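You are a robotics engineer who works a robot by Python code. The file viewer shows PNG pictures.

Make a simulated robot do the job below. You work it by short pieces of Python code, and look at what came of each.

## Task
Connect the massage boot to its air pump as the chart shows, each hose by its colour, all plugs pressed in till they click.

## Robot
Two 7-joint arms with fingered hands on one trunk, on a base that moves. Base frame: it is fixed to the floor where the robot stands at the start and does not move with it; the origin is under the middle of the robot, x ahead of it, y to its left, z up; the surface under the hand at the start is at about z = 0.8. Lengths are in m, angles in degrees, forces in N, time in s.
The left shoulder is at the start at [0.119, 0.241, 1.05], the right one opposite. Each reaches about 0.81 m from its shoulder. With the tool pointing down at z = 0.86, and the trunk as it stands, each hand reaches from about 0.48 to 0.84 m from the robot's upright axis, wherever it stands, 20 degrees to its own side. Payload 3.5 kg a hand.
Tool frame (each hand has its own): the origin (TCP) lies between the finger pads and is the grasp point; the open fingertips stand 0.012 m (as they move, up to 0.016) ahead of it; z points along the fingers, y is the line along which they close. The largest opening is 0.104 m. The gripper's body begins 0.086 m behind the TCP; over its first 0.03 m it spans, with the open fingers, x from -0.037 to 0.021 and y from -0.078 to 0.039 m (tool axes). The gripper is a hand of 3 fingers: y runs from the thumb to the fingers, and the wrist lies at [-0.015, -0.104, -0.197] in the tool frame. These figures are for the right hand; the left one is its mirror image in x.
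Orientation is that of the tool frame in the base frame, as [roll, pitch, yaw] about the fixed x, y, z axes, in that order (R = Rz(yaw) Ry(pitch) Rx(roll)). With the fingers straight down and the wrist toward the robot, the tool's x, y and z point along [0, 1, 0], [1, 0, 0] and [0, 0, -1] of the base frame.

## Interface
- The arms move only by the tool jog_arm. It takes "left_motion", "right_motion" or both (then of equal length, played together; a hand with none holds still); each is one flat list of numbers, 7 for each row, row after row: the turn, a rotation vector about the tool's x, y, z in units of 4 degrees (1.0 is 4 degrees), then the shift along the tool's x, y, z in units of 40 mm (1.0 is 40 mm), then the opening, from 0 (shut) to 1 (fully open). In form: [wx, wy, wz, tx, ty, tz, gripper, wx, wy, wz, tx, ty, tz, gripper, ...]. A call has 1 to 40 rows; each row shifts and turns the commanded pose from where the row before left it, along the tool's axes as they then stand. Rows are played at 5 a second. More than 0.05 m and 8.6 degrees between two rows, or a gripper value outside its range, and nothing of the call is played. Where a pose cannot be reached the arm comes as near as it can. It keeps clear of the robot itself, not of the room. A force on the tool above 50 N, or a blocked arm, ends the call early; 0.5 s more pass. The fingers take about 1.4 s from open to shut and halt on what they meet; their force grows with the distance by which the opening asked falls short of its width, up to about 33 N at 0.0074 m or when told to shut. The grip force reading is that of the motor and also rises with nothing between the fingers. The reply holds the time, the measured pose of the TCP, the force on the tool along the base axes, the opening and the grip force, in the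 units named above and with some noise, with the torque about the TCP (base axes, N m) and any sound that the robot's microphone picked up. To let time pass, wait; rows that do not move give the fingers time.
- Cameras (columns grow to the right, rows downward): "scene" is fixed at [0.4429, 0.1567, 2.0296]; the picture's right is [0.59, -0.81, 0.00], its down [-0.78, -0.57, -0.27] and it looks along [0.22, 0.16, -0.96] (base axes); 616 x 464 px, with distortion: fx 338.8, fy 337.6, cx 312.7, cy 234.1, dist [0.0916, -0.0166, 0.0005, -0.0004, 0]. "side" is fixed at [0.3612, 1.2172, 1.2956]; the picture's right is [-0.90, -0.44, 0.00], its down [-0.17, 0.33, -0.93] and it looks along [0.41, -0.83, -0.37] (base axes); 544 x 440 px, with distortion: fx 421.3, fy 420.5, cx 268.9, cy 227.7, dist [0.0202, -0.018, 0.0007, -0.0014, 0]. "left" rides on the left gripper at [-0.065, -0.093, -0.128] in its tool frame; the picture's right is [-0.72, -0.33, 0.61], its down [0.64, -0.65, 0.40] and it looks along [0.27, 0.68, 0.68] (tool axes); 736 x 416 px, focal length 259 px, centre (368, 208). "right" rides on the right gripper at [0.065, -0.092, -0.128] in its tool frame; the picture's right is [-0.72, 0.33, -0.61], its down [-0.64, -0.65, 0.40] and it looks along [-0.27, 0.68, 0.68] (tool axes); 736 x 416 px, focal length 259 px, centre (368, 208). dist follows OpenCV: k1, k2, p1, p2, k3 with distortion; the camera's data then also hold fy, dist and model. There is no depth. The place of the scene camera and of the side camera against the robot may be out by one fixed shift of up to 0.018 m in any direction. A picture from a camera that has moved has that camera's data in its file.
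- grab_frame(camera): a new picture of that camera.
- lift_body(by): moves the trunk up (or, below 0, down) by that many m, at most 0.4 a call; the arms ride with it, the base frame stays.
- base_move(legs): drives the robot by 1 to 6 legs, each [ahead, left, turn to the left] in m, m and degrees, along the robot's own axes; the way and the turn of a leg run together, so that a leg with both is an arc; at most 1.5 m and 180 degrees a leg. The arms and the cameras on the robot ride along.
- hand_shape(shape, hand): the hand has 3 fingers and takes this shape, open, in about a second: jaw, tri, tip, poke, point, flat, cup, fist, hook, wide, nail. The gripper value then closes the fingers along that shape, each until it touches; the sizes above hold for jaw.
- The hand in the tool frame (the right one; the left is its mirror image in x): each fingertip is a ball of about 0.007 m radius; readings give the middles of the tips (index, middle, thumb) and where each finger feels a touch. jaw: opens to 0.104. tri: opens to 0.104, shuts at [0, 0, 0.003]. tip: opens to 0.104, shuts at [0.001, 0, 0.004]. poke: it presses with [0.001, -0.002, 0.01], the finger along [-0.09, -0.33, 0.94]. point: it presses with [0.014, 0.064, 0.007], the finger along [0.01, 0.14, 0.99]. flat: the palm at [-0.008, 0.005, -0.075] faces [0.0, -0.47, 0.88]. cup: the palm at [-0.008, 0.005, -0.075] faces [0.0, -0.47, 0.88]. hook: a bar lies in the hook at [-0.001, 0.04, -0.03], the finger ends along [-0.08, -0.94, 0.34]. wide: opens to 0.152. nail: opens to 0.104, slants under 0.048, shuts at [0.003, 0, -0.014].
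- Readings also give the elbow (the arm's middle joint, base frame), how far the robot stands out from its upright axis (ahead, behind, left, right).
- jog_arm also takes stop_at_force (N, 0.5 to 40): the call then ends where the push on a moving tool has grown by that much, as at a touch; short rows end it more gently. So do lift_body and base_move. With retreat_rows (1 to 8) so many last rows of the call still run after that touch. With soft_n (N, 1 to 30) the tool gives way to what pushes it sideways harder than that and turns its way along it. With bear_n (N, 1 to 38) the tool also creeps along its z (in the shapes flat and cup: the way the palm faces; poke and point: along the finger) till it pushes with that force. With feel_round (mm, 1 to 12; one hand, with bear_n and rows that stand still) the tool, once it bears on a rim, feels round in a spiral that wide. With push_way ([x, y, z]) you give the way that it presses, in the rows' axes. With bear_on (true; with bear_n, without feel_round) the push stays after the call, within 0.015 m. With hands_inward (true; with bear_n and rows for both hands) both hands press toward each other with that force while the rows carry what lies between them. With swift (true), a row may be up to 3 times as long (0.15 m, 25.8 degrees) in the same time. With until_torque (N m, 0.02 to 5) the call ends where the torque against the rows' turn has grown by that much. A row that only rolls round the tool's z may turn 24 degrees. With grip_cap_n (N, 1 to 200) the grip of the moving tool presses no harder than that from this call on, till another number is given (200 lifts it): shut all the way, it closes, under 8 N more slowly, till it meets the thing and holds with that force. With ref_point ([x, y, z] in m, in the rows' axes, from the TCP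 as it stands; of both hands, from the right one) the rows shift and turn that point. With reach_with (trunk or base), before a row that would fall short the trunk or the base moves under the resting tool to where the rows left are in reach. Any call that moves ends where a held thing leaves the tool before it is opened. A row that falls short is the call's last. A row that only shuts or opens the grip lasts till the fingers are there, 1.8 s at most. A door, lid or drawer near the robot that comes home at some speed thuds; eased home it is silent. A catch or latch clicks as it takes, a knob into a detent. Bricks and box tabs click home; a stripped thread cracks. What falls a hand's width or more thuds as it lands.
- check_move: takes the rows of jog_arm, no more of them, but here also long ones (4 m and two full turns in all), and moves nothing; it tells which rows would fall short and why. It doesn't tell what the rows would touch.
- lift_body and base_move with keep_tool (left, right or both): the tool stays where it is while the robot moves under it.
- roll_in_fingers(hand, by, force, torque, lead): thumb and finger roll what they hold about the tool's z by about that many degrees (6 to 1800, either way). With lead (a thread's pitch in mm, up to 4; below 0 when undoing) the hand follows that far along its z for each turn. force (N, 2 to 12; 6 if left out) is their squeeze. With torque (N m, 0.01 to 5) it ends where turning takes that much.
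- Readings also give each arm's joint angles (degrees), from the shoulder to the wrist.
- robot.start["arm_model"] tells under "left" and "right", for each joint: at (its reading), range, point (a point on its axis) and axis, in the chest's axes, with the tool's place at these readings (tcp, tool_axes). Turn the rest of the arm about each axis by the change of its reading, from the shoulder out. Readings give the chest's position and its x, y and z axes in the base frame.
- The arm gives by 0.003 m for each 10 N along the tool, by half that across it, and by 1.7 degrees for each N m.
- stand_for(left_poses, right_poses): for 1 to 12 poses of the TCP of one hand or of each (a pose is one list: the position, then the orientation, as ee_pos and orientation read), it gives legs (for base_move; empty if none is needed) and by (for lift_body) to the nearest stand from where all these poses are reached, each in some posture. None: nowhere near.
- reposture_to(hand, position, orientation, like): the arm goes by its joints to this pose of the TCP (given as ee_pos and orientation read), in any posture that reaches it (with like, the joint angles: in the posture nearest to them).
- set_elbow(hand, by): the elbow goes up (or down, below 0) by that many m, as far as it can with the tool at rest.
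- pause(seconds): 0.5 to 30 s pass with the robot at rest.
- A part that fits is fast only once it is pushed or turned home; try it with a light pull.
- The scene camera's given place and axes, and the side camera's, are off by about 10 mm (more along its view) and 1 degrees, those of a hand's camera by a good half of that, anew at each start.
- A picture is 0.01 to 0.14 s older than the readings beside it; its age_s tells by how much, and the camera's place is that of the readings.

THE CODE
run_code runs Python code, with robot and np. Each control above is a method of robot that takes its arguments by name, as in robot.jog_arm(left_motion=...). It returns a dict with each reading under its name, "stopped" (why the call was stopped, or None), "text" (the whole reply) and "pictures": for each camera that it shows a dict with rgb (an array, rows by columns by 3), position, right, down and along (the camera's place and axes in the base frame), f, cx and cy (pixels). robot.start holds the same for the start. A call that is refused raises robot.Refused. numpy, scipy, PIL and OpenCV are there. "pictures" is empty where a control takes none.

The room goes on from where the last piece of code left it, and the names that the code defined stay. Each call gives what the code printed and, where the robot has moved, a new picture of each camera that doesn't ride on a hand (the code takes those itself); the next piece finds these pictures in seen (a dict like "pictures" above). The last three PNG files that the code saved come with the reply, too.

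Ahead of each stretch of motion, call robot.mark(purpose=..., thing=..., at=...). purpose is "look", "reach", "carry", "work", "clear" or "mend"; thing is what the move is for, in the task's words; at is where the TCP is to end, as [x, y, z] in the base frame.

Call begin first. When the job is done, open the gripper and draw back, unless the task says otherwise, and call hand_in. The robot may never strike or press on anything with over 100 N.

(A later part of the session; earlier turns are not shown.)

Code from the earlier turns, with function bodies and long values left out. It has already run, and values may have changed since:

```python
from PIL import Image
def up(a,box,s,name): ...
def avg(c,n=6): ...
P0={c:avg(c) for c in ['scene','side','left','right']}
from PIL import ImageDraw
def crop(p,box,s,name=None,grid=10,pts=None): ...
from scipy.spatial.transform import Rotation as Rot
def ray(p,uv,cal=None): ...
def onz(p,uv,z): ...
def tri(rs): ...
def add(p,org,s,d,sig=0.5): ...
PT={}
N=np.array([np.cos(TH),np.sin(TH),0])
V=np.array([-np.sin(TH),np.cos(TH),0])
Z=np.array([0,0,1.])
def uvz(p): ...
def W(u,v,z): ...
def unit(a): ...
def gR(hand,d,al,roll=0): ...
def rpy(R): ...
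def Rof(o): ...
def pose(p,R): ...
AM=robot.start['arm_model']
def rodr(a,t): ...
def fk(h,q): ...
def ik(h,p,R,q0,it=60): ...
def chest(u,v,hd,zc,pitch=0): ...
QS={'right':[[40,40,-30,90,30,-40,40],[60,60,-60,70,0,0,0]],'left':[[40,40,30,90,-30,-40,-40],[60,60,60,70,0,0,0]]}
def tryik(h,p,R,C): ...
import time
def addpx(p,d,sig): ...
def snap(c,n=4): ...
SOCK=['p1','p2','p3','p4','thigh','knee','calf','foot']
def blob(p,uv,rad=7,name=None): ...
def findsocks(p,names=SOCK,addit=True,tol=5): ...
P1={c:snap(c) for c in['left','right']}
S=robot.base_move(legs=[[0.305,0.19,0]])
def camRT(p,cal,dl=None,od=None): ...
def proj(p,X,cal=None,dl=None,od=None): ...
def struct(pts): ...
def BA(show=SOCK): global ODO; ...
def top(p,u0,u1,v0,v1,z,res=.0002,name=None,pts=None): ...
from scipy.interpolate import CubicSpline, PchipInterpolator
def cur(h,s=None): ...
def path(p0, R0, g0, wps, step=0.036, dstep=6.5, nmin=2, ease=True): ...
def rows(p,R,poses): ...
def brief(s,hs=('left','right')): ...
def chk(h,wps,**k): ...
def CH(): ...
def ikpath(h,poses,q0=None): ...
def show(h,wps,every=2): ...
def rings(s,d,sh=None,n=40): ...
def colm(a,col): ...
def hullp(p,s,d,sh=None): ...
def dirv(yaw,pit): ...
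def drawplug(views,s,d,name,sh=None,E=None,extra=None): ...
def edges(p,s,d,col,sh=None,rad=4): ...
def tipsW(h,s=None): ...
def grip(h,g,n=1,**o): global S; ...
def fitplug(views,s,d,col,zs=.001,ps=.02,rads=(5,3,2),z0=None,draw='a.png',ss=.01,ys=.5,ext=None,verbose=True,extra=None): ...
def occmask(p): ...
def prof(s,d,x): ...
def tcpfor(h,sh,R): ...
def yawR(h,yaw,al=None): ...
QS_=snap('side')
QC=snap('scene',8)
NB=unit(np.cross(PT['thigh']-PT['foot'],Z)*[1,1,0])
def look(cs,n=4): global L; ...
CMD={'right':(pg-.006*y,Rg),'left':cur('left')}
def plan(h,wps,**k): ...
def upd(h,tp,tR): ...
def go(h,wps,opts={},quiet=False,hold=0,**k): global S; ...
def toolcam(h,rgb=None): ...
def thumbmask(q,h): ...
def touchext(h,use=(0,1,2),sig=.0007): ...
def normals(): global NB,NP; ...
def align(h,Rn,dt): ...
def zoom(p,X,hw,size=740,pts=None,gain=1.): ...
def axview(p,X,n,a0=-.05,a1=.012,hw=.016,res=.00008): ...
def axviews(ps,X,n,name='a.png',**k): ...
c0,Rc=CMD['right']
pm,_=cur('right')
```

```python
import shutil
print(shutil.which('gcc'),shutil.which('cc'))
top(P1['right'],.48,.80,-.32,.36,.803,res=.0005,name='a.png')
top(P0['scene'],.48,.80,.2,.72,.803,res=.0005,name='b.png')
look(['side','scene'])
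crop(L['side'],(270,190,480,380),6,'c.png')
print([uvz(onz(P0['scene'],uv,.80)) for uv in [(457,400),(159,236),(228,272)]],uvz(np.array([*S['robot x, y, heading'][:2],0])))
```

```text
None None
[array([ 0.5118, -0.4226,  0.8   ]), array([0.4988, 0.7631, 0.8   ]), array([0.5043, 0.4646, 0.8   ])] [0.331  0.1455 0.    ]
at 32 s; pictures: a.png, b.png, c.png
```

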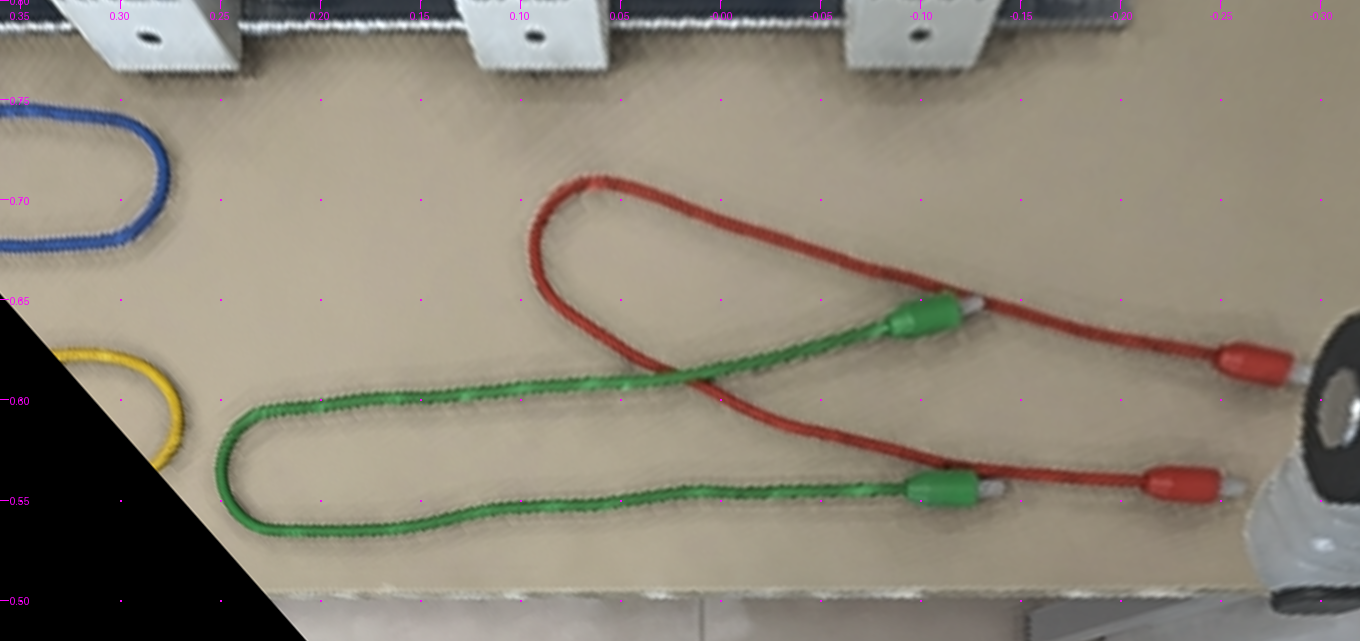

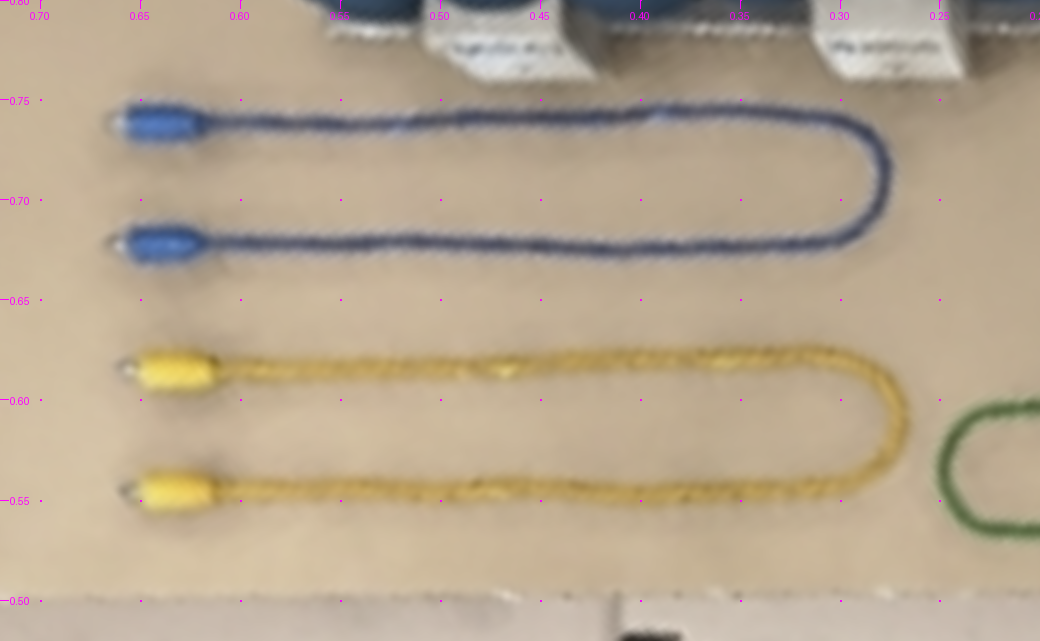

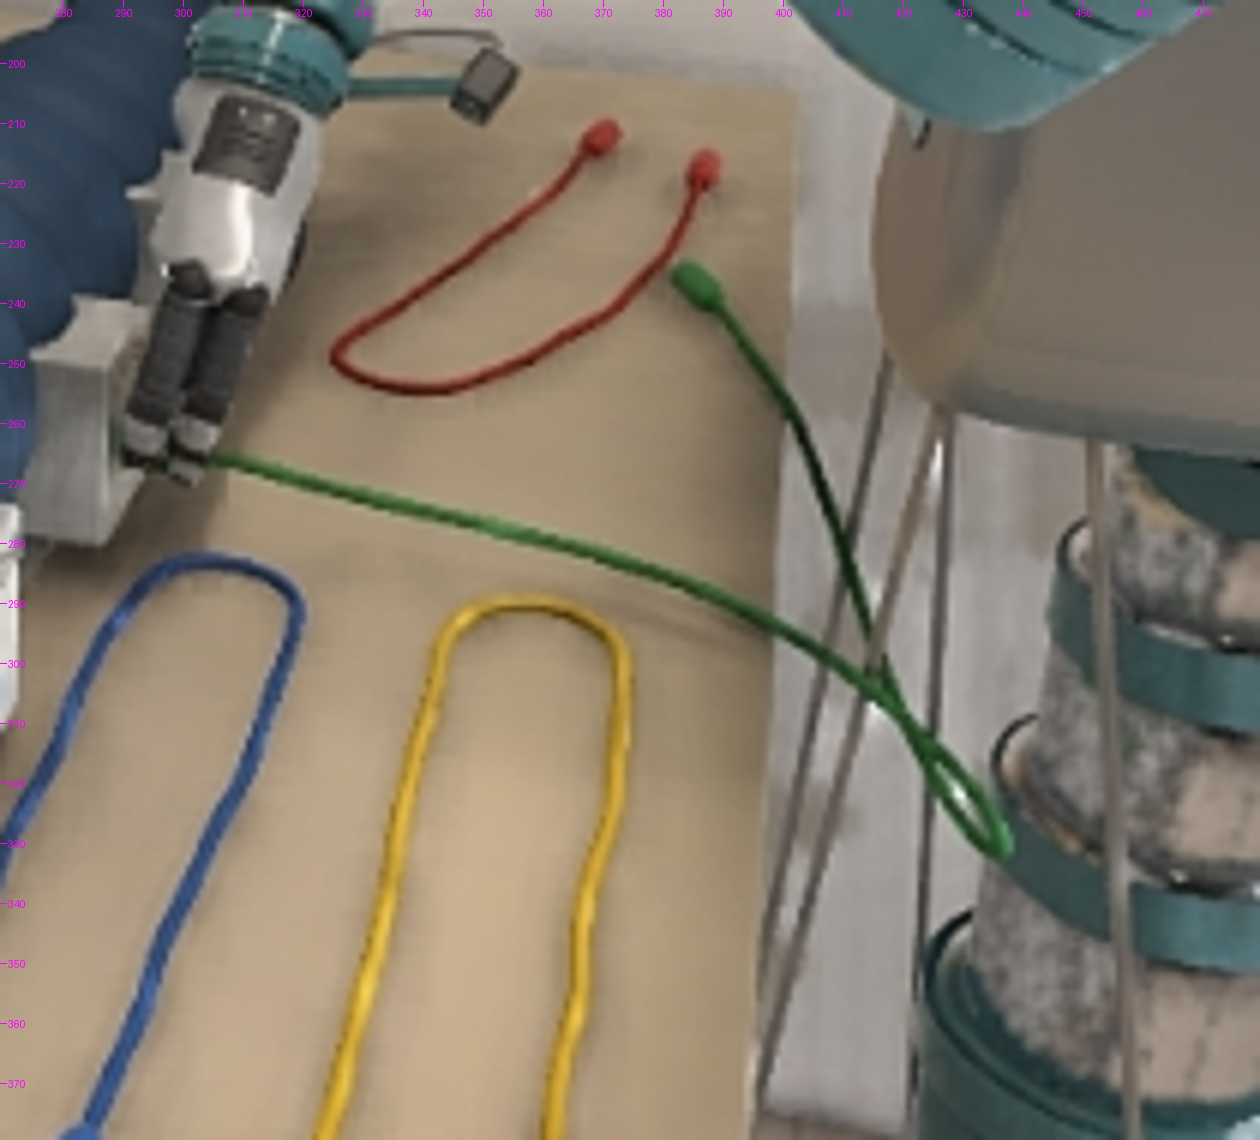

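```python
REST={'g':[(.633,-.083),(.622,-.04),(.612,.02),(.607,.08),(.601,.15),(.595,.225),(.585,.243),(.565,.25),(.545,.244),(.535,.225),(.536,.17),(.545,.11),(.552,.03),(.553,-.04),(.553,-.091)],
 'r':[(.622,-.247),(.632,-.19),(.65,-.125),(.665,-.07),(.688,0),(.707,.05),(.706,.075),(.69,.091),(.665,.091),(.645,.078),(.615,.03),(.588,-.03),(.572,-.09),(.562,-.15),(.558,-.212)],
 'y':[(.614,.613),(.615,.55),(.617,.45),(.621,.35),(.621,.3),(.612,.277),(.59,.267),(.567,.277),(.556,.3),(.553,.35),(.554,.45),(.554,.55),(.554,.613)],
 'b':[(.737,.617),(.737,.55),(.741,.45),(.744,.35),(.741,.305),(.731,.285),(.712,.278),(.69,.285),(.679,.305),(.676,.35),(.677,.45),(.678,.55),(.678,.617)]}
def sdbox(X,c,h,r=0):
    q=np.abs(X-c)-h;o=np.maximum(q,0);n=np.linalg.norm(o,axis=1);ins=n<1e-9
    g=o/np.maximum(n,1e-9)[:,None];g[ins]=np.eye(3)[q[ins].argmax(1)]
    return np.where(ins,q.max(1),n)-r,g*np.sign(X-c+1e-12)
def sdpoly(X,Pn,r):
    a=Pn[:-1];ab=Pn[1:]-a;t=np.clip(np.einsum('kij,ij->ki',X[:,None]-a,ab)/(ab*ab).sum(1),0,1)
    D=X[:,None]-a-t[...,None]*ab;d=np.linalg.norm(D,axis=2)-r;j=d.argmin(1);k=np.arange(len(X));Dv=D[k,j]
    return d[k,j],Dv/np.maximum(np.linalg.norm(Dv,axis=1),1e-9)[:,None]
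BOOT=(np.array([[.84,.53,.87],[.84,.36,.87],[.84,.18,.865],[.84,0,.86],[.84,-.17,.855],[.84,-.19,.95]]),np.array([.07,.063,.056,.05,.04]))
def world(X):
    return [sdbox(X,np.array([.81,.17,.78]),np.array([.307,.59,.02])),sdpoly(X,*BOOT),
      sdbox(X,np.array([.79,.0867,.85]),np.array([.032,.03,.045])),sdbox(X,np.array([.79,.2667,.85]),np.array([.032,.03,.045])),sdbox(X,np.array([.79,-.093,.85]),np.array([.032,.03,.045])),sdbox(X,np.array([.79,.4467,.85]),np.array([.032,.03,.045])),
      sdpoly(X,np.array([[.331,.145,.3],[.331,.145,.9]]),.065),sdbox(X,np.array([.335,.145,1.1]),np.array([.04,.08,.16]),.08)]
class Rod:
    def __init__(s,col,rev=False,Lg=.17,mp=.3,mu=.7,n=26):
        P=np.array(REST[col]);P=P[::-1] if rev else P
        t=np.concatenate([[0],np.cumsum(np.linalg.norm(np.diff(P,axis=0),axis=1))]);f=CubicSpline(t,P)
        X=np.c_[f(np.linspace(0,t[-1],n+1)),np.full(n+1,.8035)];X=np.vstack([X,X[-1]+unit(X[-1]-X[-2])*.03]);X[[0,-1,-2],2]=.809;X[[1,-3],2]=.807
        s.X=X;D=np.diff(X,axis=0);s.l=np.linalg.norm(D,axis=1);s.R=np.array([s.fr(d) for d in D]);s.root=s.fr(D[0]*[1,1,0])
        s.rest=np.array([a.T@b for a,b in zip(np.concatenate([[s.root],s.R[:-1]]),s.R)])
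        s.k=np.full(n+1,Lg**3/s.l[0]);s.k[[0,-1]]*=2;s.m=np.r_[np.full(n+1,s.l[0]),0];s.m[-2:]+=mp/2;s.rad=np.r_[np.full(n,.003),.009,.009];s.mu=mu;s.end=None;s.others=[];s.L=t[-1]
    @staticmethod
    def fr(d):
        x=unit(d);y=unit(np.cross([0,0,1],x));return np.array([x,y,np.cross(x,y)]).T
    def nodes(s,p0,R): return np.vstack([p0,p0+np.cumsum(R[:,:,0]*s.l[:,None],0)])
    def phi(s,root,R):
        A=np.concatenate([[root],R[:-1]])@s.rest;return Rot.from_matrix(R@A.transpose(0,2,1)).as_rotvec()
    def sd(s,X): return world(X)+[sdpoly(X,o,.006) for o in s.others]
    def step(s,p0,root,it=10):
        n=len(s.l);Xp=s.X.copy();R=s.R.copy();KC=150.;KV=.25;eps=3e-4;tri_=np.tril(np.ones((n+1,n)),-1)
        C=s.sd(Xp);lam=[(np.clip(s.rad-d,0,.004)*KC*s.mu,g) for d,g in C];fl=sum(l for l,g in lam);gn=sum(l[:,None]*g for l,g in lam);gn/=np.maximum(np.linalg.norm(gn,axis=1),1e-9)[:,None]
        s.fl=fl=.5*fl+.5*getattr(s,'fl',fl);PT_=np.eye(3)-gn[:,:,None]*gn[:,None,:]
        def EN(R):
            X=s.nodes(p0,R);ph=s.phi(root,R);dx=X-Xp;dt=np.einsum('kij,kj->ki',PT_,dx);C=s.sd(X);nt=np.sqrt((dt*dt).sum(1)+eps**2)
            e=.5*s.k@(ph*ph).sum(1)+s.m@X[:,2]+.5*KV*(dx*dx).sum()+fl@nt+sum(.5*KC*(np.maximum(s.rad-d,0)**2).sum() for d,g in C)
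            if s.end is not None: e+=.5*300*((X[-1]-s.end[0])**2).sum()+.5*3*(Rot.from_matrix(R[-1]@s.end[1].T).as_rotvec()**2).sum()
            return e,X,ph,dx,dt,nt,C
        cu=EN(R)
        for i in range(it):
            e,X,ph,dx,dt,nt,C=cu;w=fl/(nt if i>0 else np.full_like(nt,.003))
            G=KV*dx+w[:,None]*dt;G[:,2]+=s.m;H=KV*np.eye(3)+w[:,None,None]*PT_
            for d,g in C:
                pen=np.maximum(s.rad-d,0);G-=KC*pen[:,None]*g;H=H+KC*(s.rad-d>-2e-4)[:,None,None]*g[:,:,None]*g[:,None,:]
            if s.end is not None: G[-1]+=300*(X[-1]-s.end[0]);H[-1]+=300*np.eye(3)
            r=(X[:,None]-X[None,:-1])*tri_[...,None];J=np.zeros((n+1,3,n,3))
            J[:,0,:,1]=r[...,2];J[:,0,:,2]=-r[...,1];J[:,1,:,0]=-r[...,2];J[:,1,:,2]=r[...,0];J[:,2,:,0]=r[...,1];J[:,2,:,1]=-r[...,0]
            J=J.reshape(n+1,3,3*n);Jf=J.reshape(-1,3*n);A=Jf.T@(H@J).reshape(-1,3*n)+np.diag(np.repeat(s.k,3));b=Jf.T@G.ravel()+(s.k[:,None]*ph).ravel()
            if s.end is not None: Je=np.tile(np.eye(3),n);A+=3*Je.T@Je;b+=3*Je.T@Rot.from_matrix(R[-1]@s.end[1].T).as_rotvec()
            om=np.cumsum(-np.linalg.solve(A,b).reshape(n,3),0)
            for al in(1,.5,.2,.05):
                R2=Rot.from_rotvec(al*om).as_matrix()@R;c2=EN(R2)
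                if c2[0]<e or (i==0 and al==1): R=R2;cu=c2;break
            else:
                if i>0: break
        s.R=R;s.X=cu[1];s.root=root
    def carry(s,wps,ds=.008,settle=8,rec=None):
        # wps: (u,v,z,yaw,pitch[,roll]) of plug shoulder and direction
        d0=-s.root[:,0];p=s.X[0]+.033*d0;R=s.root
        for q,Q,_ in path(p,R,0,[(np.array(w[:3]),plugR(*w[3:]),0) for w in wps],step=ds,dstep=2.5,ease=False):
            s.step(q+.033*Q[:,0],Q)
            if rec is not None: rec.append(s.X.copy())
        for i in range(settle): s.step(s.X[0],s.root)
        return s
    def free(s):
        d=unit(s.X[-1]-s.X[-2]);return 'free plug %s yaw %.0f pitch %.0f'%(np.round(s.X[-1],3),np.degrees(np.arctan2(d[1],d[0])),np.degrees(np.arcsin(d[2])))
def plugR(yaw,pit=0,roll=0): return Rot.from_euler('ZYX',[yaw,-pit,roll],degrees=True).as_matrix()@np.diag([-1,-1,1.])
def toW(X): return X@np.array([N,V,Z])
def over(p,Xs,box,sc,cols=None):
    im=crop(p,box,sc,grid=0);d=ImageDraw.Draw(im)
    for i,X in enumerate(Xs): d.line([tuple((q-box[:2]+.5)*sc) for q in proj(p,toW(X))],fill=(cols or ['magenta','cyan','orange','white','black','red'])[i%6],width=2)
    return im
t0=time.time();mid=[];fin=[]
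for Lg,mp,mu in[(.13,.3,.7),(.17,.3,.7),(.21,.3,.7),(.17,.15,.7),(.17,.5,.9)]:
    r=Rod('g',Lg=Lg,mp=mp,mu=mu);r.carry([(.637,-.115,.845,-76,0),(.674,-.047,.905,-62,0),(.696,.108,.925,-30,0)]);mid.append(r.X.copy());a=r.free()
    r.carry([(.712,.23,.88,-8,0),(.728,.256,.81,4,0),(.758,.267,.843,0,0)]);fin.append(r.X.copy());print(Lg,mp,mu,a,'|',r.free(),r.L)
print(time.time()-t0, 'true B',uvz(onz(QC,(367,330.2),.809)),uvz(onz(L['scene'],(367,332),.809)))
im=Image.new('RGB',(1600,1400));im.paste(over(QS_,mid,(280,180,480,380),4),(0,0));im.paste(over(L['side'],fin,(280,180,480,380),4),(800,0))
im.paste(over(QC,mid,(240,230,400,350),5),(0,800));im.paste(over(L['scene'],fin,(240,230,400,350),5),(800,800));im.save('a.png')
```

```text
0.13 0.3 0.7 free plug [0.63  0.092 0.218] yaw -27 pitch -87 | free plug [0.632 0.155 0.212] yaw 50 pitch -88 0.7120421176487662
0.17 0.3 0.7 free plug [0.6   0.095 0.25 ] yaw -100 pitch -85 | free plug [0.633 0.216 0.192] yaw -59 pitch -86 0.7120421176487662
0.21 0.3 0.7 free plug [0.542 0.072 0.309] yaw -114 pitch -76 | free plug [0.634 0.188 0.244] yaw -62 pitch -77 0.7120421176487662
0.17 0.15 0.7 free plug [0.581 0.067 0.268] yaw -114 pitch -80 | free plug [0.636 0.185 0.211] yaw -70 pitch -80 0.7120421176487662
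0.17 0.5 0.9 free plug [0.613 0.106 0.238] yaw -62 pitch -87 | free plug [0.639 0.238 0.175] yaw -40 pitch -88 0.7120421176487662
15.348036289215088 true B [ 0.5633 -0.0739  0.809 ] [ 0.558  -0.0765  0.809 ]
at 32 s; pictures: a.png
```

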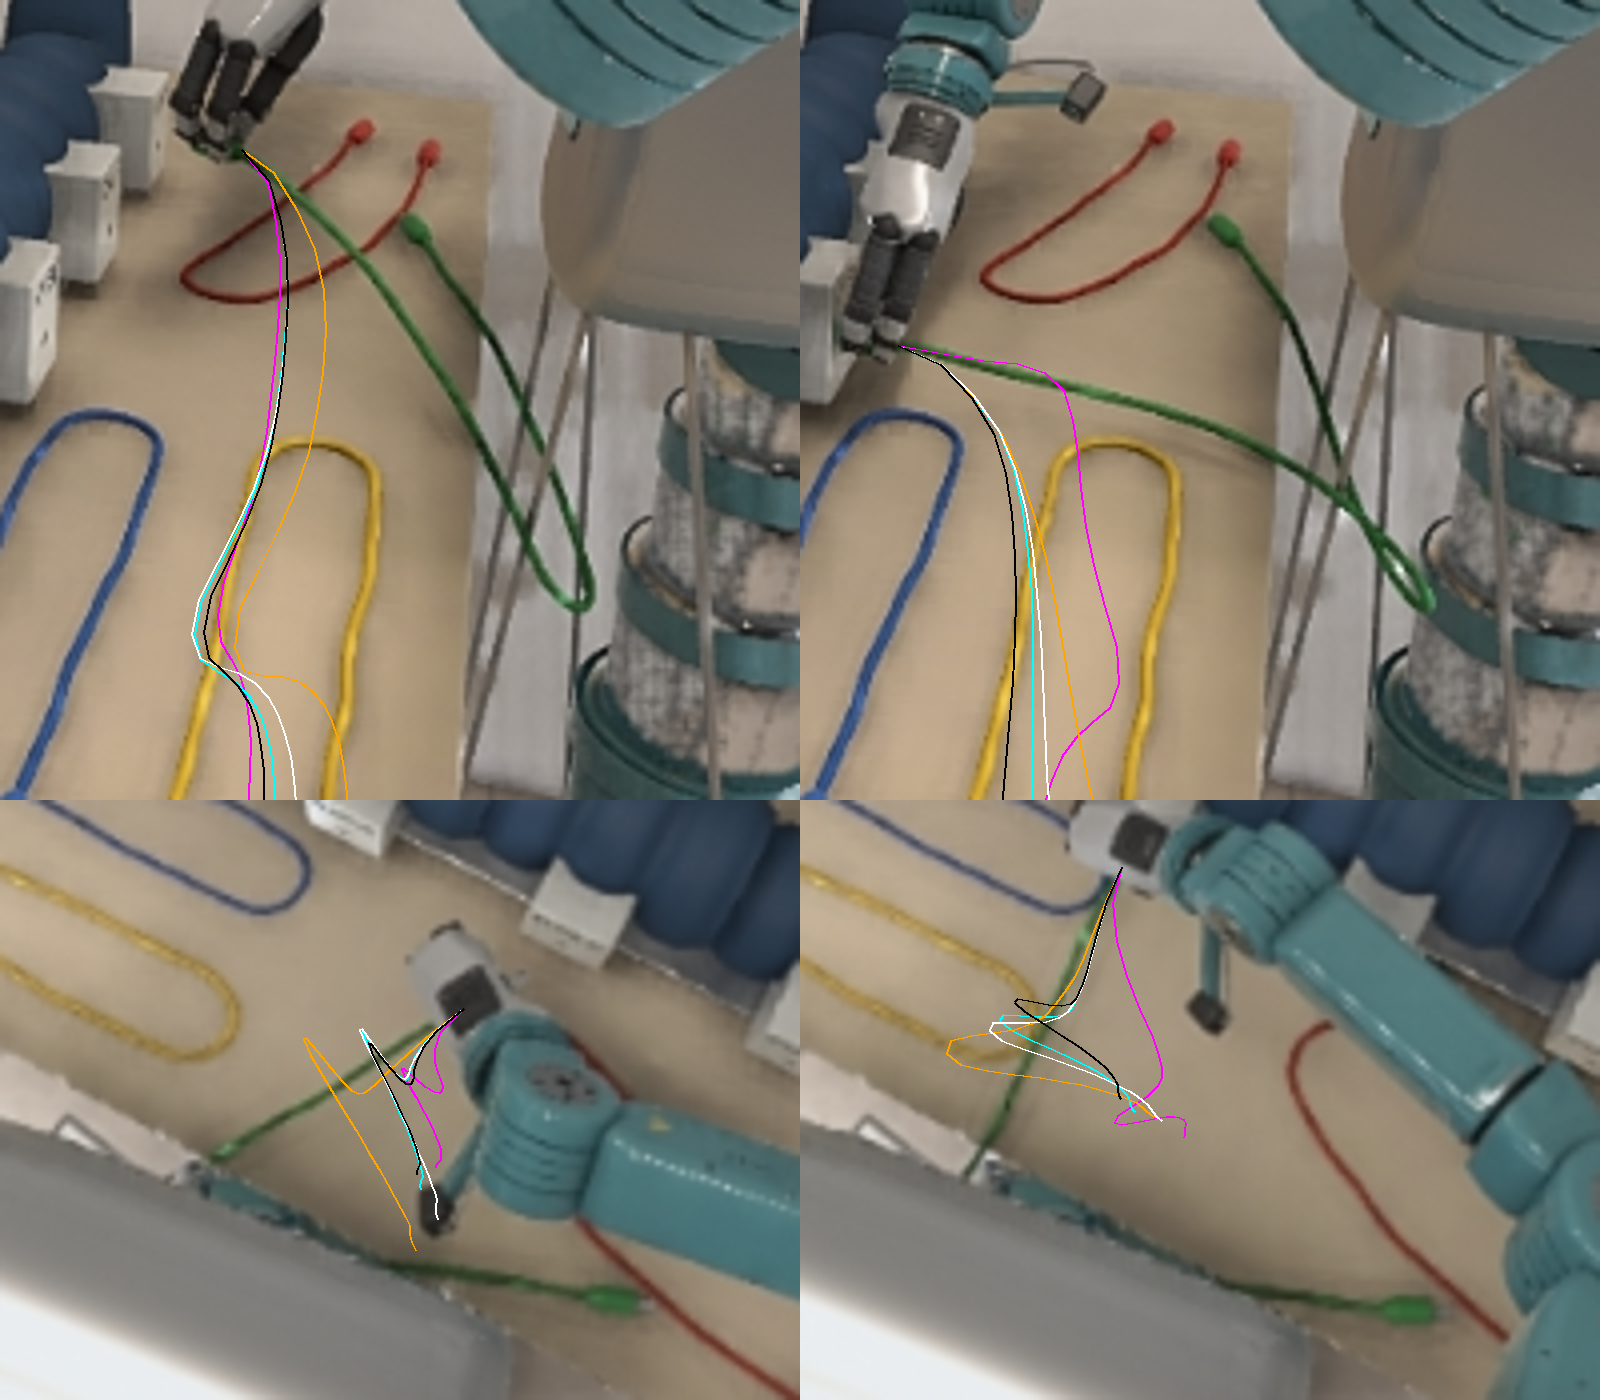

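```python
def world(X):
    return [sdbox(X,np.array([.81,.17,.7]),np.array([.307,.59,.1])),sdpoly(X,*BOOT),
      sdbox(np.c_[X[:,0],(X[:,1]-.0867+.09)%.18-.09+10*((X[:,1]>.53)|(X[:,1]<-.18)),X[:,2]],np.array([.79,0,.85]),np.array([.032,.03,.045])),
      sdpoly(X,np.array([[.331,.145,.3],[.331,.145,.9]]),.065),sdbox(X,np.array([.335,.145,1.1]),np.array([.04,.08,.16]),.08)]
def step(s,p0,root,it=14):
    n=len(s.l);Xp=s.X.copy();R=s.R.copy();KC=100.;KV=.3;eps=2e-4;tri_=np.tril(np.ones((n+1,n)),-1)
    C=s.sd(Xp);lam=[(np.clip(s.rad-d,0,.004)*KC*s.mu,g) for d,g in C];fl=sum(l for l,g in lam);gn=sum(l[:,None]*g for l,g in lam);gn/=np.maximum(np.linalg.norm(gn,axis=1),1e-9)[:,None]
    s.fl=fl=.6*fl+.4*getattr(s,'fl',fl);PT_=np.eye(3)-gn[:,:,None]*gn[:,None,:]
    def EN(R):
        X=s.nodes(p0,R);ph=s.phi(root,R);dx=X-Xp;dt=np.einsum('kij,kj->ki',PT_,dx);C=s.sd(X);nt=np.sqrt((dt*dt).sum(1)+eps**2)
        e=.5*s.k@(ph*ph).sum(1)+s.m@X[:,2]+.5*KV*(dx*dx).sum()+fl@nt+sum(.5*KC*(np.maximum(s.rad-d,0)**2).sum() for d,g in C)
        if s.end is not None: e+=.5*300*((X[-1]-s.end[0])**2).sum()+.5*3*(Rot.from_matrix(R[-1]@s.end[1].T).as_rotvec()**2).sum()
        return e,X,ph,dx,dt,nt,C
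    cu=EN(R)
    for i in range(it):
        e,X,ph,dx,dt,nt,C=cu;w=fl/nt
        G=KV*dx+w[:,None]*dt;G[:,2]+=s.m;H=KV*np.eye(3)+w[:,None,None]*PT_
        if s.end is not None: G[-1]+=300*(X[-1]-s.end[0]);H[-1]+=300*np.eye(3)
        r=(X[:,None]-X[None,:-1])*tri_[...,None];J=np.zeros((n+1,3,n,3))
        J[:,0,:,1]=r[...,2];J[:,0,:,2]=-r[...,1];J[:,1,:,0]=-r[...,2];J[:,1,:,2]=r[...,0];J[:,2,:,0]=r[...,1];J[:,2,:,1]=-r[...,0]
        J=J.reshape(n+1,3,3*n);Jf=J.reshape(-1,3*n);A=Jf.T@(H@J).reshape(-1,3*n)+np.diag(np.repeat(s.k,3));b=Jf.T@G.ravel()+(s.k[:,None]*ph).ravel()
        if s.end is not None: Je=np.tile(np.eye(3),n);A+=3*Je.T@Je;b+=3*Je.T@Rot.from_matrix(R[-1]@s.end[1].T).as_rotvec()
        pe=np.concatenate([s.rad-d for d,g in C]);gg=np.concatenate([g for d,g in C]);idx=np.tile(np.arange(n+1),len(C));k=pe>-.025
        pe=pe[k];Jc=np.einsum('ki,kij->kj',gg[k],J[idx[k]]);act=pe>0
        for _ in range(6):
            dq=-np.linalg.solve(A+KC*Jc[act].T@Jc[act],b-KC*Jc[act].T@pe[act]);a2=pe-Jc@dq>0
            if (a2==act).all(): break
            act=a2
        om=np.cumsum(dq.reshape(n,3),0);mx=np.abs(Jf@dq).max();sc=min(1,.02/mx)
        for al in(1,.4,.12,.03):
            R2=Rot.from_rotvec(sc*al*om).as_matrix()@R;c2=EN(R2)
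            if c2[0]<e: R=R2;cu=c2;break
        else: break
        if mx<3e-5: break
    s.R=R;s.X=cu[1];s.root=root
Rod.step=step
def cal(pars):
    t0=time.time();mid=[];fin=[]
    for Lg,mp,mu in pars:
        r=Rod('g',Lg=Lg,mp=mp,mu=mu);r.carry([(.637,-.115,.845,-76,0),(.674,-.047,.905,-62,0),(.696,.108,.925,-30,0)]);mid.append(r.X.copy());a=r.free()
        r.carry([(.712,.23,.88,-8,0),(.728,.256,.81,4,0),(.758,.267,.843,0,0)]);fin.append(r.X.copy());print(Lg,mp,mu,a,'|',r.free())
    print(time.time()-t0)
    im=Image.new('RGB',(1600,1400));im.paste(over(QS_,mid,(280,180,480,380),4),(0,0));im.paste(over(L['side'],fin,(280,180,480,380),4),(800,0))
    im.paste(over(QC,mid,(240,230,400,350),5),(0,800));im.paste(over(L['scene'],fin,(240,230,400,350),5),(800,800));im.save('a.png')
cal([(.17,.3,.7),(.21,.3,.7),(.25,.3,.7),(.21,.15,.7),(.25,.6,.9)])
```

```text
0.17 0.3 0.7 free plug [ 0.557 -0.066  0.807] yaw -82 pitch -3 | free plug [ 0.561 -0.059  0.807] yaw -73 pitch -1
0.21 0.3 0.7 free plug [ 0.559 -0.063  0.807] yaw -77 pitch -2 | free plug [ 0.582 -0.043  0.808] yaw -60 pitch -0
0.25 0.3 0.7 free plug [ 0.562 -0.061  0.808] yaw -72 pitch -1 | free plug [ 0.571 -0.04   0.808] yaw -64 pitch -0
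0.21 0.15 0.7 free plug [ 0.573 -0.05   0.808] yaw -73 pitch -2 | free plug [0.64  0.002 0.808] yaw -43 pitch -1
0.25 0.6 0.9 free plug [ 0.557 -0.085  0.806] yaw -75 pitch -1 | free plug [ 0.562 -0.074  0.807] yaw -65 pitch -1
9.91536283493042
at 32 s; pictures: a.png
```

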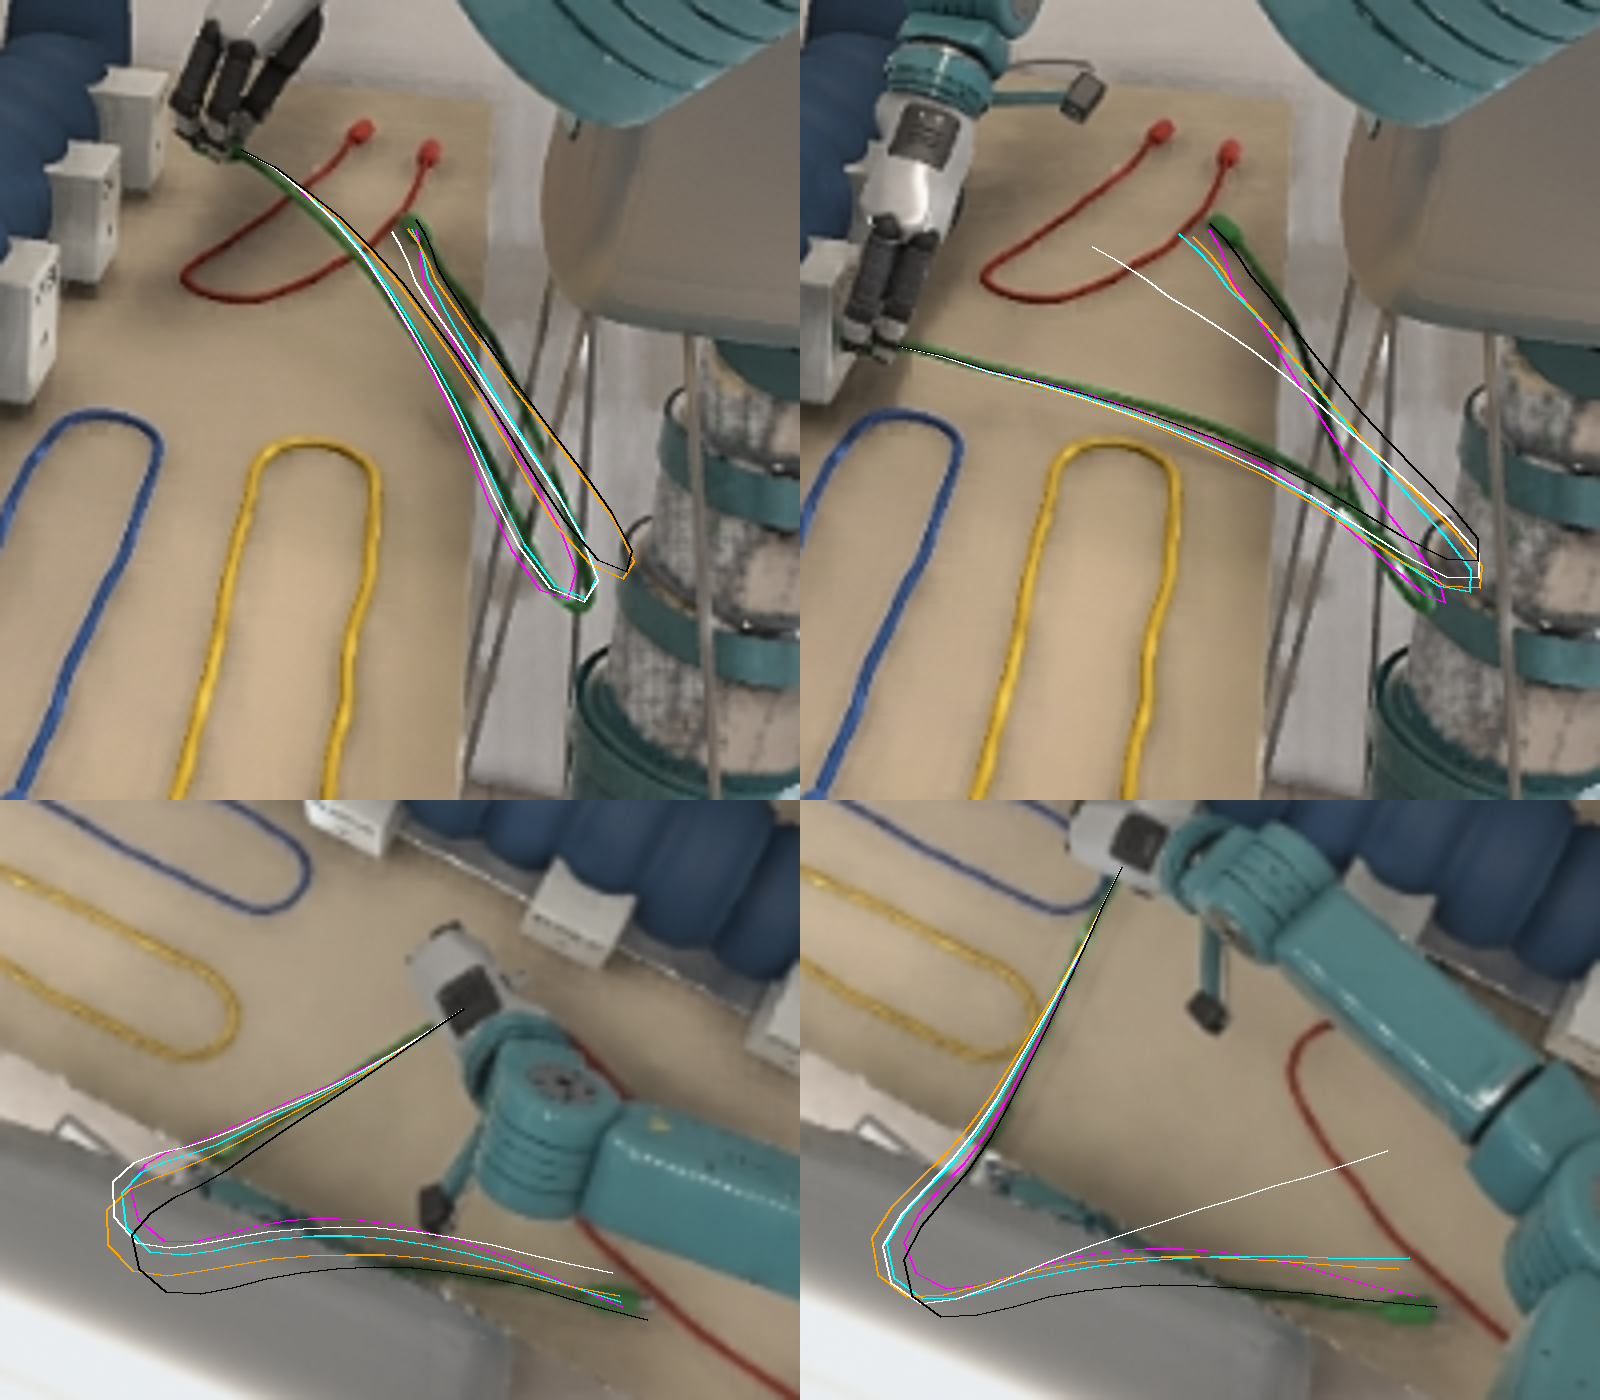

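```python
PAR=dict(Lg=.22,mp=.45,mu=.9)
COL={'g':(0,150,0),'r':(220,0,0),'y':(220,170,0),'b':(0,60,220)}
SK={k:uvz(PT[k]) for k in SOCK}
def plot(cases,name='a.png',sc=520):
    w,h=int(1.15*sc),int(.95*sc);im=Image.new('RGB',(w*min(3,len(cases)),h*((len(cases)+2)//3)),'white')
    for i,(title,hs) in enumerate(cases):
        t=Image.new('RGB',(w,h),'white');d=ImageDraw.Draw(t);f=lambda u,v:((.76-v)*sc,(1.0-u)*sc);g=lambda z,v:((.76-v)*sc,(.68+1.03-z-.05)*sc)
        d.rectangle([f(1,.76),f(.503,-.38)],outline='black');d.rectangle([f(.89,.58),f(.785,-.21)],fill=(170,180,220));d.ellipse([f(.44,.255),f(.22,.035)],outline='gray');d.line([g(.8,.76),g(.8,-.38)],fill='black')
        for k in SOCK:
            for x,y in(f(*SK[k][:2]),g(SK[k][2],SK[k][1])): d.ellipse([x-3,y-3,x+3,y+3],fill='black')
        for c,X,wd in hs:
            d.line([f(*q[:2]) for q in X],fill=COL[c],width=wd)
            if wd>1: d.line([g(q[2],q[1]) for q in X],fill=COL[c],width=2);d.line([f(*q[:2]) for q in X[-2:]],fill=COL[c],width=8)
        d.text((5,5),title,fill='black');im.paste(t,(w*(i%3),h*(i//3)))
    im.save(name)
import copy
G1=Rod('g',**PAR).carry([(.637,-.115,.845,-76,0),(.674,-.047,.905,-62,0),(.696,.108,.925,-30,0),(.712,.23,.88,-8,0),(.728,.256,.81,4,0),(.758,.267,.843,0,0)]);print(G1.free())
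def trial(title,col,wps,rev=False,others=(),par=PAR,rod=None):
    r=rod or Rod(col,rev=rev,**par);r.others=[X for c,X in others];rec=[];r.carry(wps,rec=rec);print(title,r.free(),'min u of free plug %.3f'%min(X[-2:,0].min() for X in rec))
    return r,(title,[(c,X,3) for c,X in others]+[(col,X,1) for X in rec[::14]]+[(col,r.X,3)])
og=[('g',G1.X)]
cs=[]
cs.append(trial('Y1 A calf direct','y',[(.62,.645,.86,90,0),(.68,.5,.95,55,0),(.70,.25,.97,20,0),(.71,.1,.89,3,0),(.737,.087,.843,0,0),(.758,.087,.843,0,0)],others=og)[1])
cs.append(trial('Y2 A calf over boot','y',[(.62,.645,.87,90,0),(.72,.55,1.0,60,0),(.82,.35,1.03,35,0),(.80,.12,1.0,15,0),(.73,.087,.92,3,0),(.732,.087,.843,0,0),(.758,.087,.843,0,0)],others=og)[1])
cs.append(trial('Y3 A p2','y',[(.62,.645,.87,90,0),(.72,.52,1.0,55,0),(.82,.3,1.03,25,0),(.90,.14,1.015,3,0),(.953,.133,1.011,0,0)],others=og)[1])
cs.append(trial('B1 A p4','b',[(.73,.645,.87,90,0),(.73,.52,1.0,60,0),(.82,.25,1.03,30,0),(.90,.01,1.015,3,0),(.953,-.007,1.011,0,0)],others=og)[1])
cs.append(trial('B2 A thigh','b',[(.73,.645,.86,90,0),(.71,.54,.9,45,0),(.73,.447,.845,0,0),(.758,.447,.843,0,0)],others=og)[1])
cs.append(trial('B3 B thigh','b',[(.68,.645,.86,90,0),(.70,.54,.9,45,0),(.73,.447,.845,0,0),(.758,.447,.843,0,0)],rev=True,others=og)[1])
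cs.append(trial('R1 A p1','r',[(.62,-.28,.86,-98,0),(.70,-.15,.98,-65,0),(.82,.05,1.03,-30,0),(.90,.19,1.015,-3,0),(.953,.203,1.011,0,0)],others=og)[1])
cs.append(trial('R2 A foot','r',[(.62,-.28,.86,-98,0),(.68,-.2,.9,-50,0),(.73,-.093,.845,0,0),(.758,-.093,.843,0,0)],others=og)[1])
cs.append(trial('R3 B foot','r',[(.56,-.245,.86,-90,0),(.66,-.18,.9,-50,0),(.73,-.093,.845,0,0),(.758,-.093,.843,0,0)],rev=True,others=og)[1])
plot(cs)
```

```text
free plug [ 0.564 -0.059  0.807] yaw -68 pitch -1
Y1 A calf direct free plug [0.565 0.546 0.807] yaw 71 pitch -1 min u of free plug 0.554
Y2 A calf over boot free plug [0.579 0.563 0.807] yaw 73 pitch -2 min u of free plug 0.553
Y3 A p2 free plug [0.587 0.542 0.806] yaw 107 pitch -3 min u of free plug 0.553
B1 A p4 free plug [0.682 0.419 0.806] yaw 94 pitch -4 min u of free plug 0.666
B2 A thigh free plug [0.674 0.518 0.807] yaw 60 pitch -1 min u of free plug 0.659
B3 B thigh free plug [0.723 0.576 0.806] yaw 79 pitch -1 min u of free plug 0.718
R1 A p1 free plug [ 0.581 -0.168  0.807] yaw -98 pitch 1 min u of free plug 0.556
R2 A foot free plug [ 0.581 -0.184  0.807] yaw -80 pitch -0 min u of free plug 0.557
R3 B foot free plug [ 0.623 -0.248  0.807] yaw -90 pitch -1 min u of free plug 0.618
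at 32 s; pictures: a.png
```

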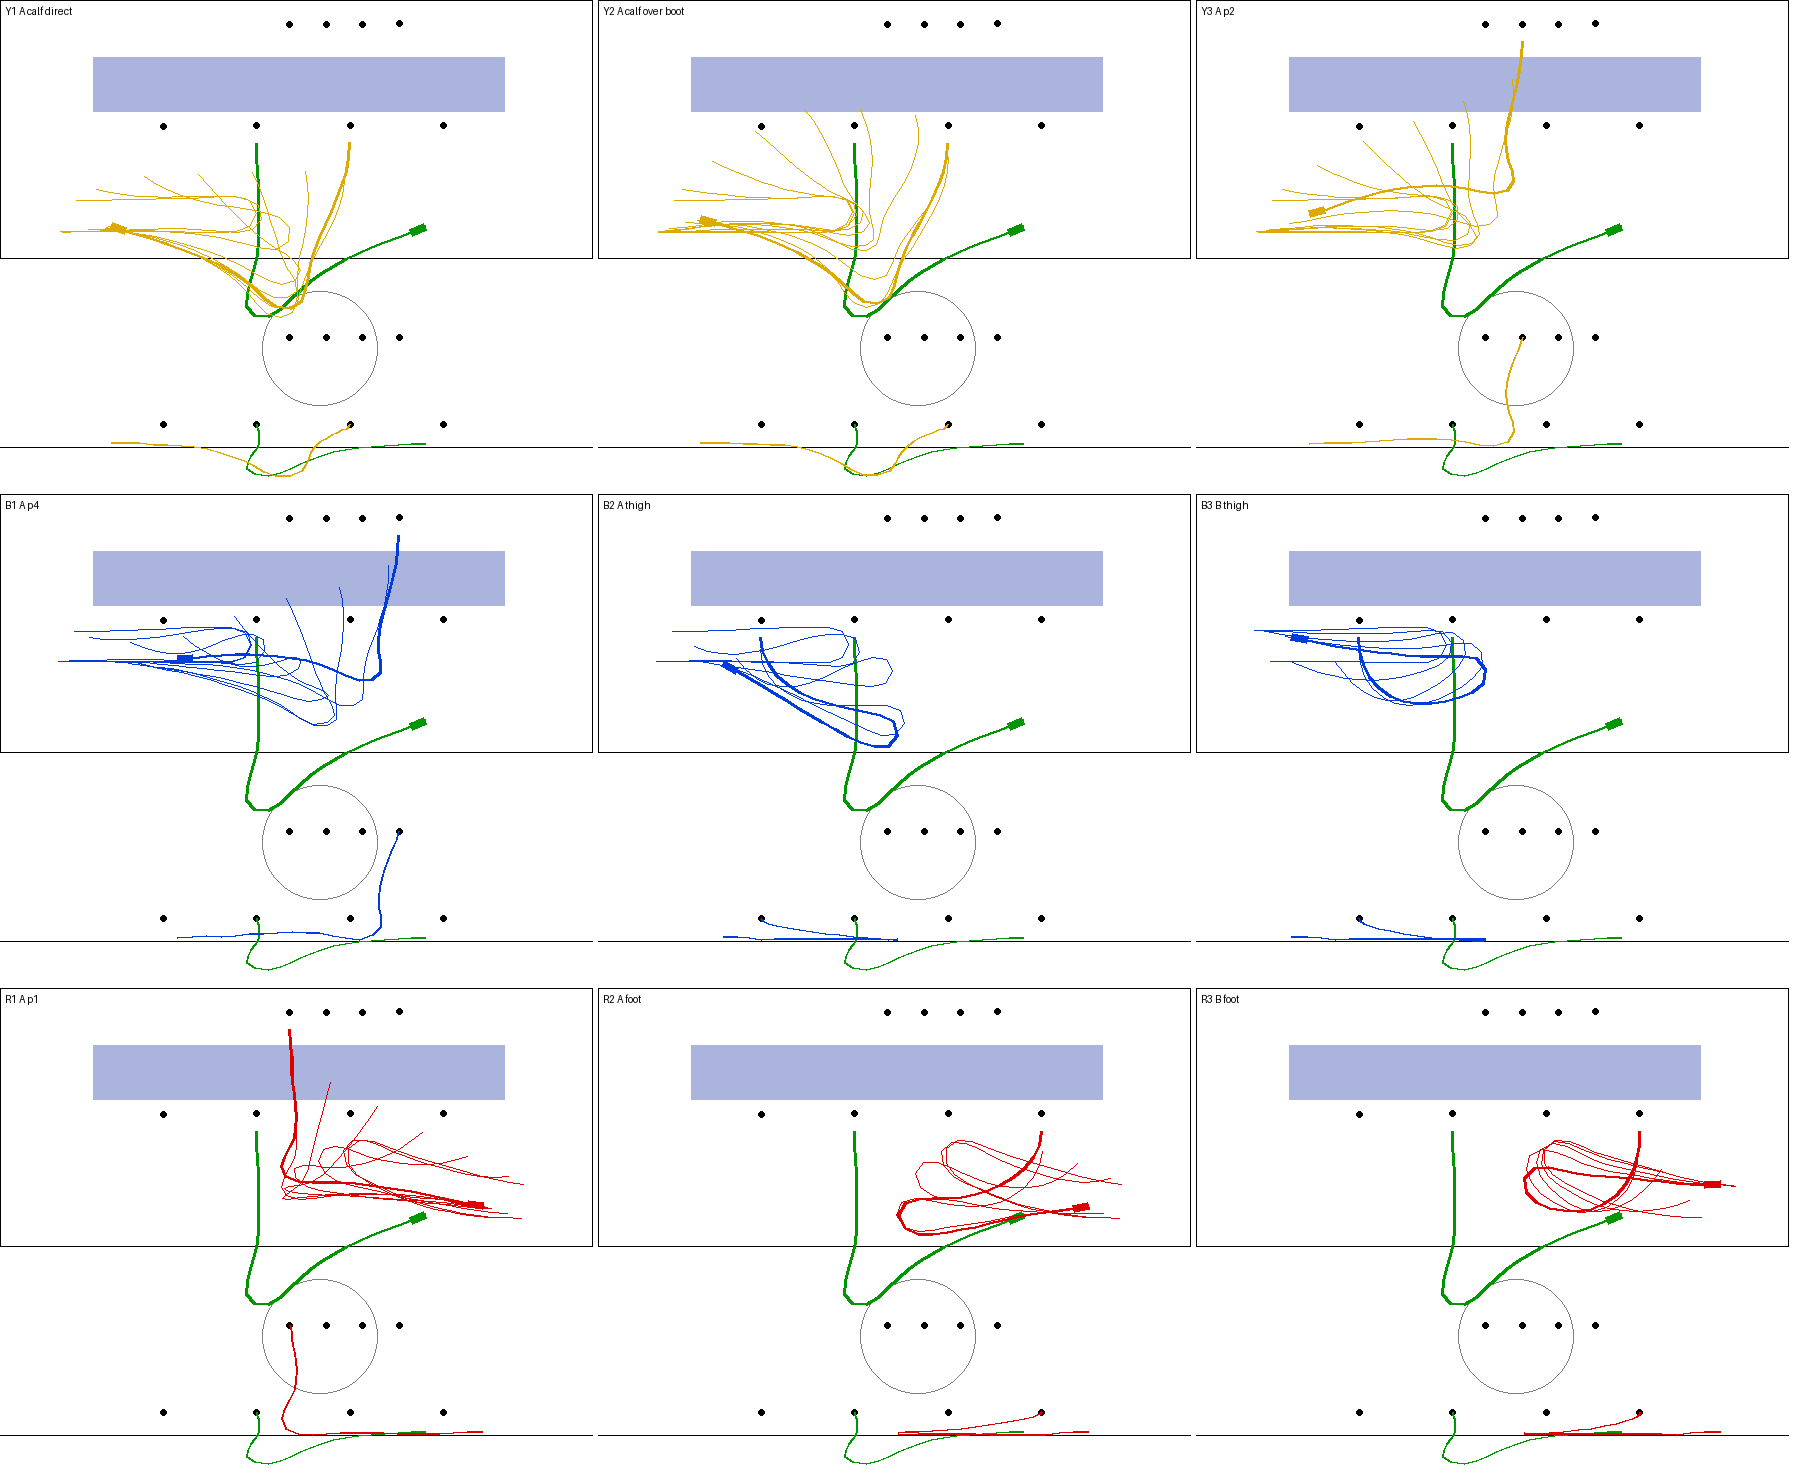

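```python
def swivel(h,p,R,C=None):
    C=C or CH();out=[];lo,hi=np.array(AM[h]['range']).T
    pl,Rl=C[1].T@(p-C[0]),C[1].T@R;q0=ik(h,pl,Rl,QS[h][0])[0]
    for sg in(1,-1):
        q=q0.copy();pv=None
        for i in range(9):
            for _ in range(4):
                pp,RR,P,A=fk(h,q);J=np.concatenate([np.cross(A,pp-P).T,.3*A.T]);e=np.concatenate([pl-pp,.3*Rot.from_matrix(Rl@RR.T).as_rotvec()]);q=q+np.degrees(np.linalg.pinv(J)@e)
            m=np.min(np.minimum(q-lo,hi-q))
            if m<0: break
            out.append((uvz(C[1]@P[3]+C[0]),m,q.copy()));nv=np.linalg.svd(J)[2][-1]
            nv=nv*(sg if pv is None else np.sign(nv@pv));pv=nv;q=q+25*nv
    out.sort(key=lambda o:o[0][2])
    for o in out[::2]: print('   elbow',o[0],'m %.0f'%o[1],np.round(o[2]))
for nm,p_,yaw in[('rA',W(.619,-.262,.812),-99),('rB',W(.585,-.15,.812),-98),('gB',W(.55,-.058,.812),-66),('foot',W(.738,-.093,.848),0),('p1',W(.933,.203,1.016),0)]:
    print(nm);swivel('right',p_,gR('right',dirv(np.radians(yaw),0),12,3))
```

```text
rA
   elbow [ 0.3006 -0.0376  0.9592] m 9 [-11. -14.  29. 125.   9. -65. -37.]
   elbow [ 0.2362 -0.1659  0.9771] m 19 [-21.  14.  11. 125.   7. -61.  -2.]
   elbow [ 0.243  -0.293   1.0404] m 19 [-22.  43.  -6. 125.   2. -58.  34.]
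   elbow [ 0.2997 -0.3672  1.1116] m 19 [ -9.  66. -31. 125.  -3. -58.  64.]
   elbow [ 0.3254 -0.3816  1.1349] m 19 [  4.  72. -48. 125.  -4. -59.  74.]
   elbow [ 0.362  -0.3926  1.1637] m 19 [ 35.  76. -84. 125.  -6. -60.  86.]
   elbow [ 0.3974 -0.3951  1.1877] m 19 [  68.   74. -121.  125.   -7.  -61.   96.]
rB
   elbow [ 0.1956 -0.1098  0.9899] m 10 [-30.   6.  -6. 134. -16. -60.   8.]
   elbow [ 0.2057 -0.1833  0.9966] m 10 [-27.  21. -14. 134. -18. -65.  25.]
   elbow [ 0.2336 -0.249   1.0121] m 10 [-22.  35. -25. 134. -19. -70.  41.]
   elbow [ 0.2726 -0.2987  1.033 ] m 10 [-13.  46. -37. 134. -19. -75.  55.]
   elbow [ 0.3508 -0.3485  1.0737] m 10 [ 14.  58. -69. 134. -16. -81.  76.]
   elbow [ 0.4203 -0.3609  1.1093] m 10 [  45.   59. -104.  134.  -12.  -86.   93.]
   elbow [ 0.5032 -0.3436  1.151 ] m 10 [  73.   49. -137.  134.   -6.  -89.  113.]
gB
   elbow [ 0.1695 -0.1691  1.0162] m 6 [-36.  19. -19. 138.  -6. -52.  -7.]
   elbow [ 0.198  -0.2289  1.0207] m 6 [-30.  31. -28. 138. -12. -54.  11.]
   elbow [ 0.2376 -0.2775  1.03  ] m 6 [-21.  42. -39. 138. -17. -58.  26.]
   elbow [ 0.2816 -0.3115  1.0421] m 6 [ -9.  50. -53. 138. -20. -62.  40.]
   elbow [ 0.3241 -0.3324  1.0549] m 6 [  5.  55. -69. 138. -22. -66.  50.]
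   elbow [ 0.4051 -0.3475  1.0814] m 6 [  35.   56. -103.  138.  -23.  -73.   69.]
   elbow [ 0.4987 -0.3286  1.1153] m 6 [  63.   46. -135.  138.  -21.  -81.   89.]
foot
   elbow [ 0.4565 -0.117   0.9681] m 6 [  21.   -1.   11.   95.   40. -109.  -98.]
   elbow [ 0.437  -0.2264  0.9888] m 27 [ 21.  23. -13.  95.  64. -88. -82.]
   elbow [ 0.4517 -0.3095  1.0547] m 49 [ 34.  43. -43.  95.  83. -65. -75.]
   elbow [ 0.4666 -0.3317  1.0912] m 49 [ 44.  49. -60.  95.  92. -55. -75.]
   elbow [ 0.5007 -0.3477  1.1571] m 49 [ 69.  52. -95.  95. 109. -38. -79.]
   elbow [ 0.5356 -0.3383  1.2121] m 23 [  89.   48. -124.   95.  135.  -25.  -95.]
p1
   elbow [ 0.6436 -0.0959  1.1803] m 8 [ 85. -15. -70.  27.  98. -63. -70.]
   elbow [ 0.6424 -0.1531  1.1947] m 19 [ 81.  -4. -64.  48.  86. -71. -63.]
at 32 s; pictures: none, as the robot has not moved
```

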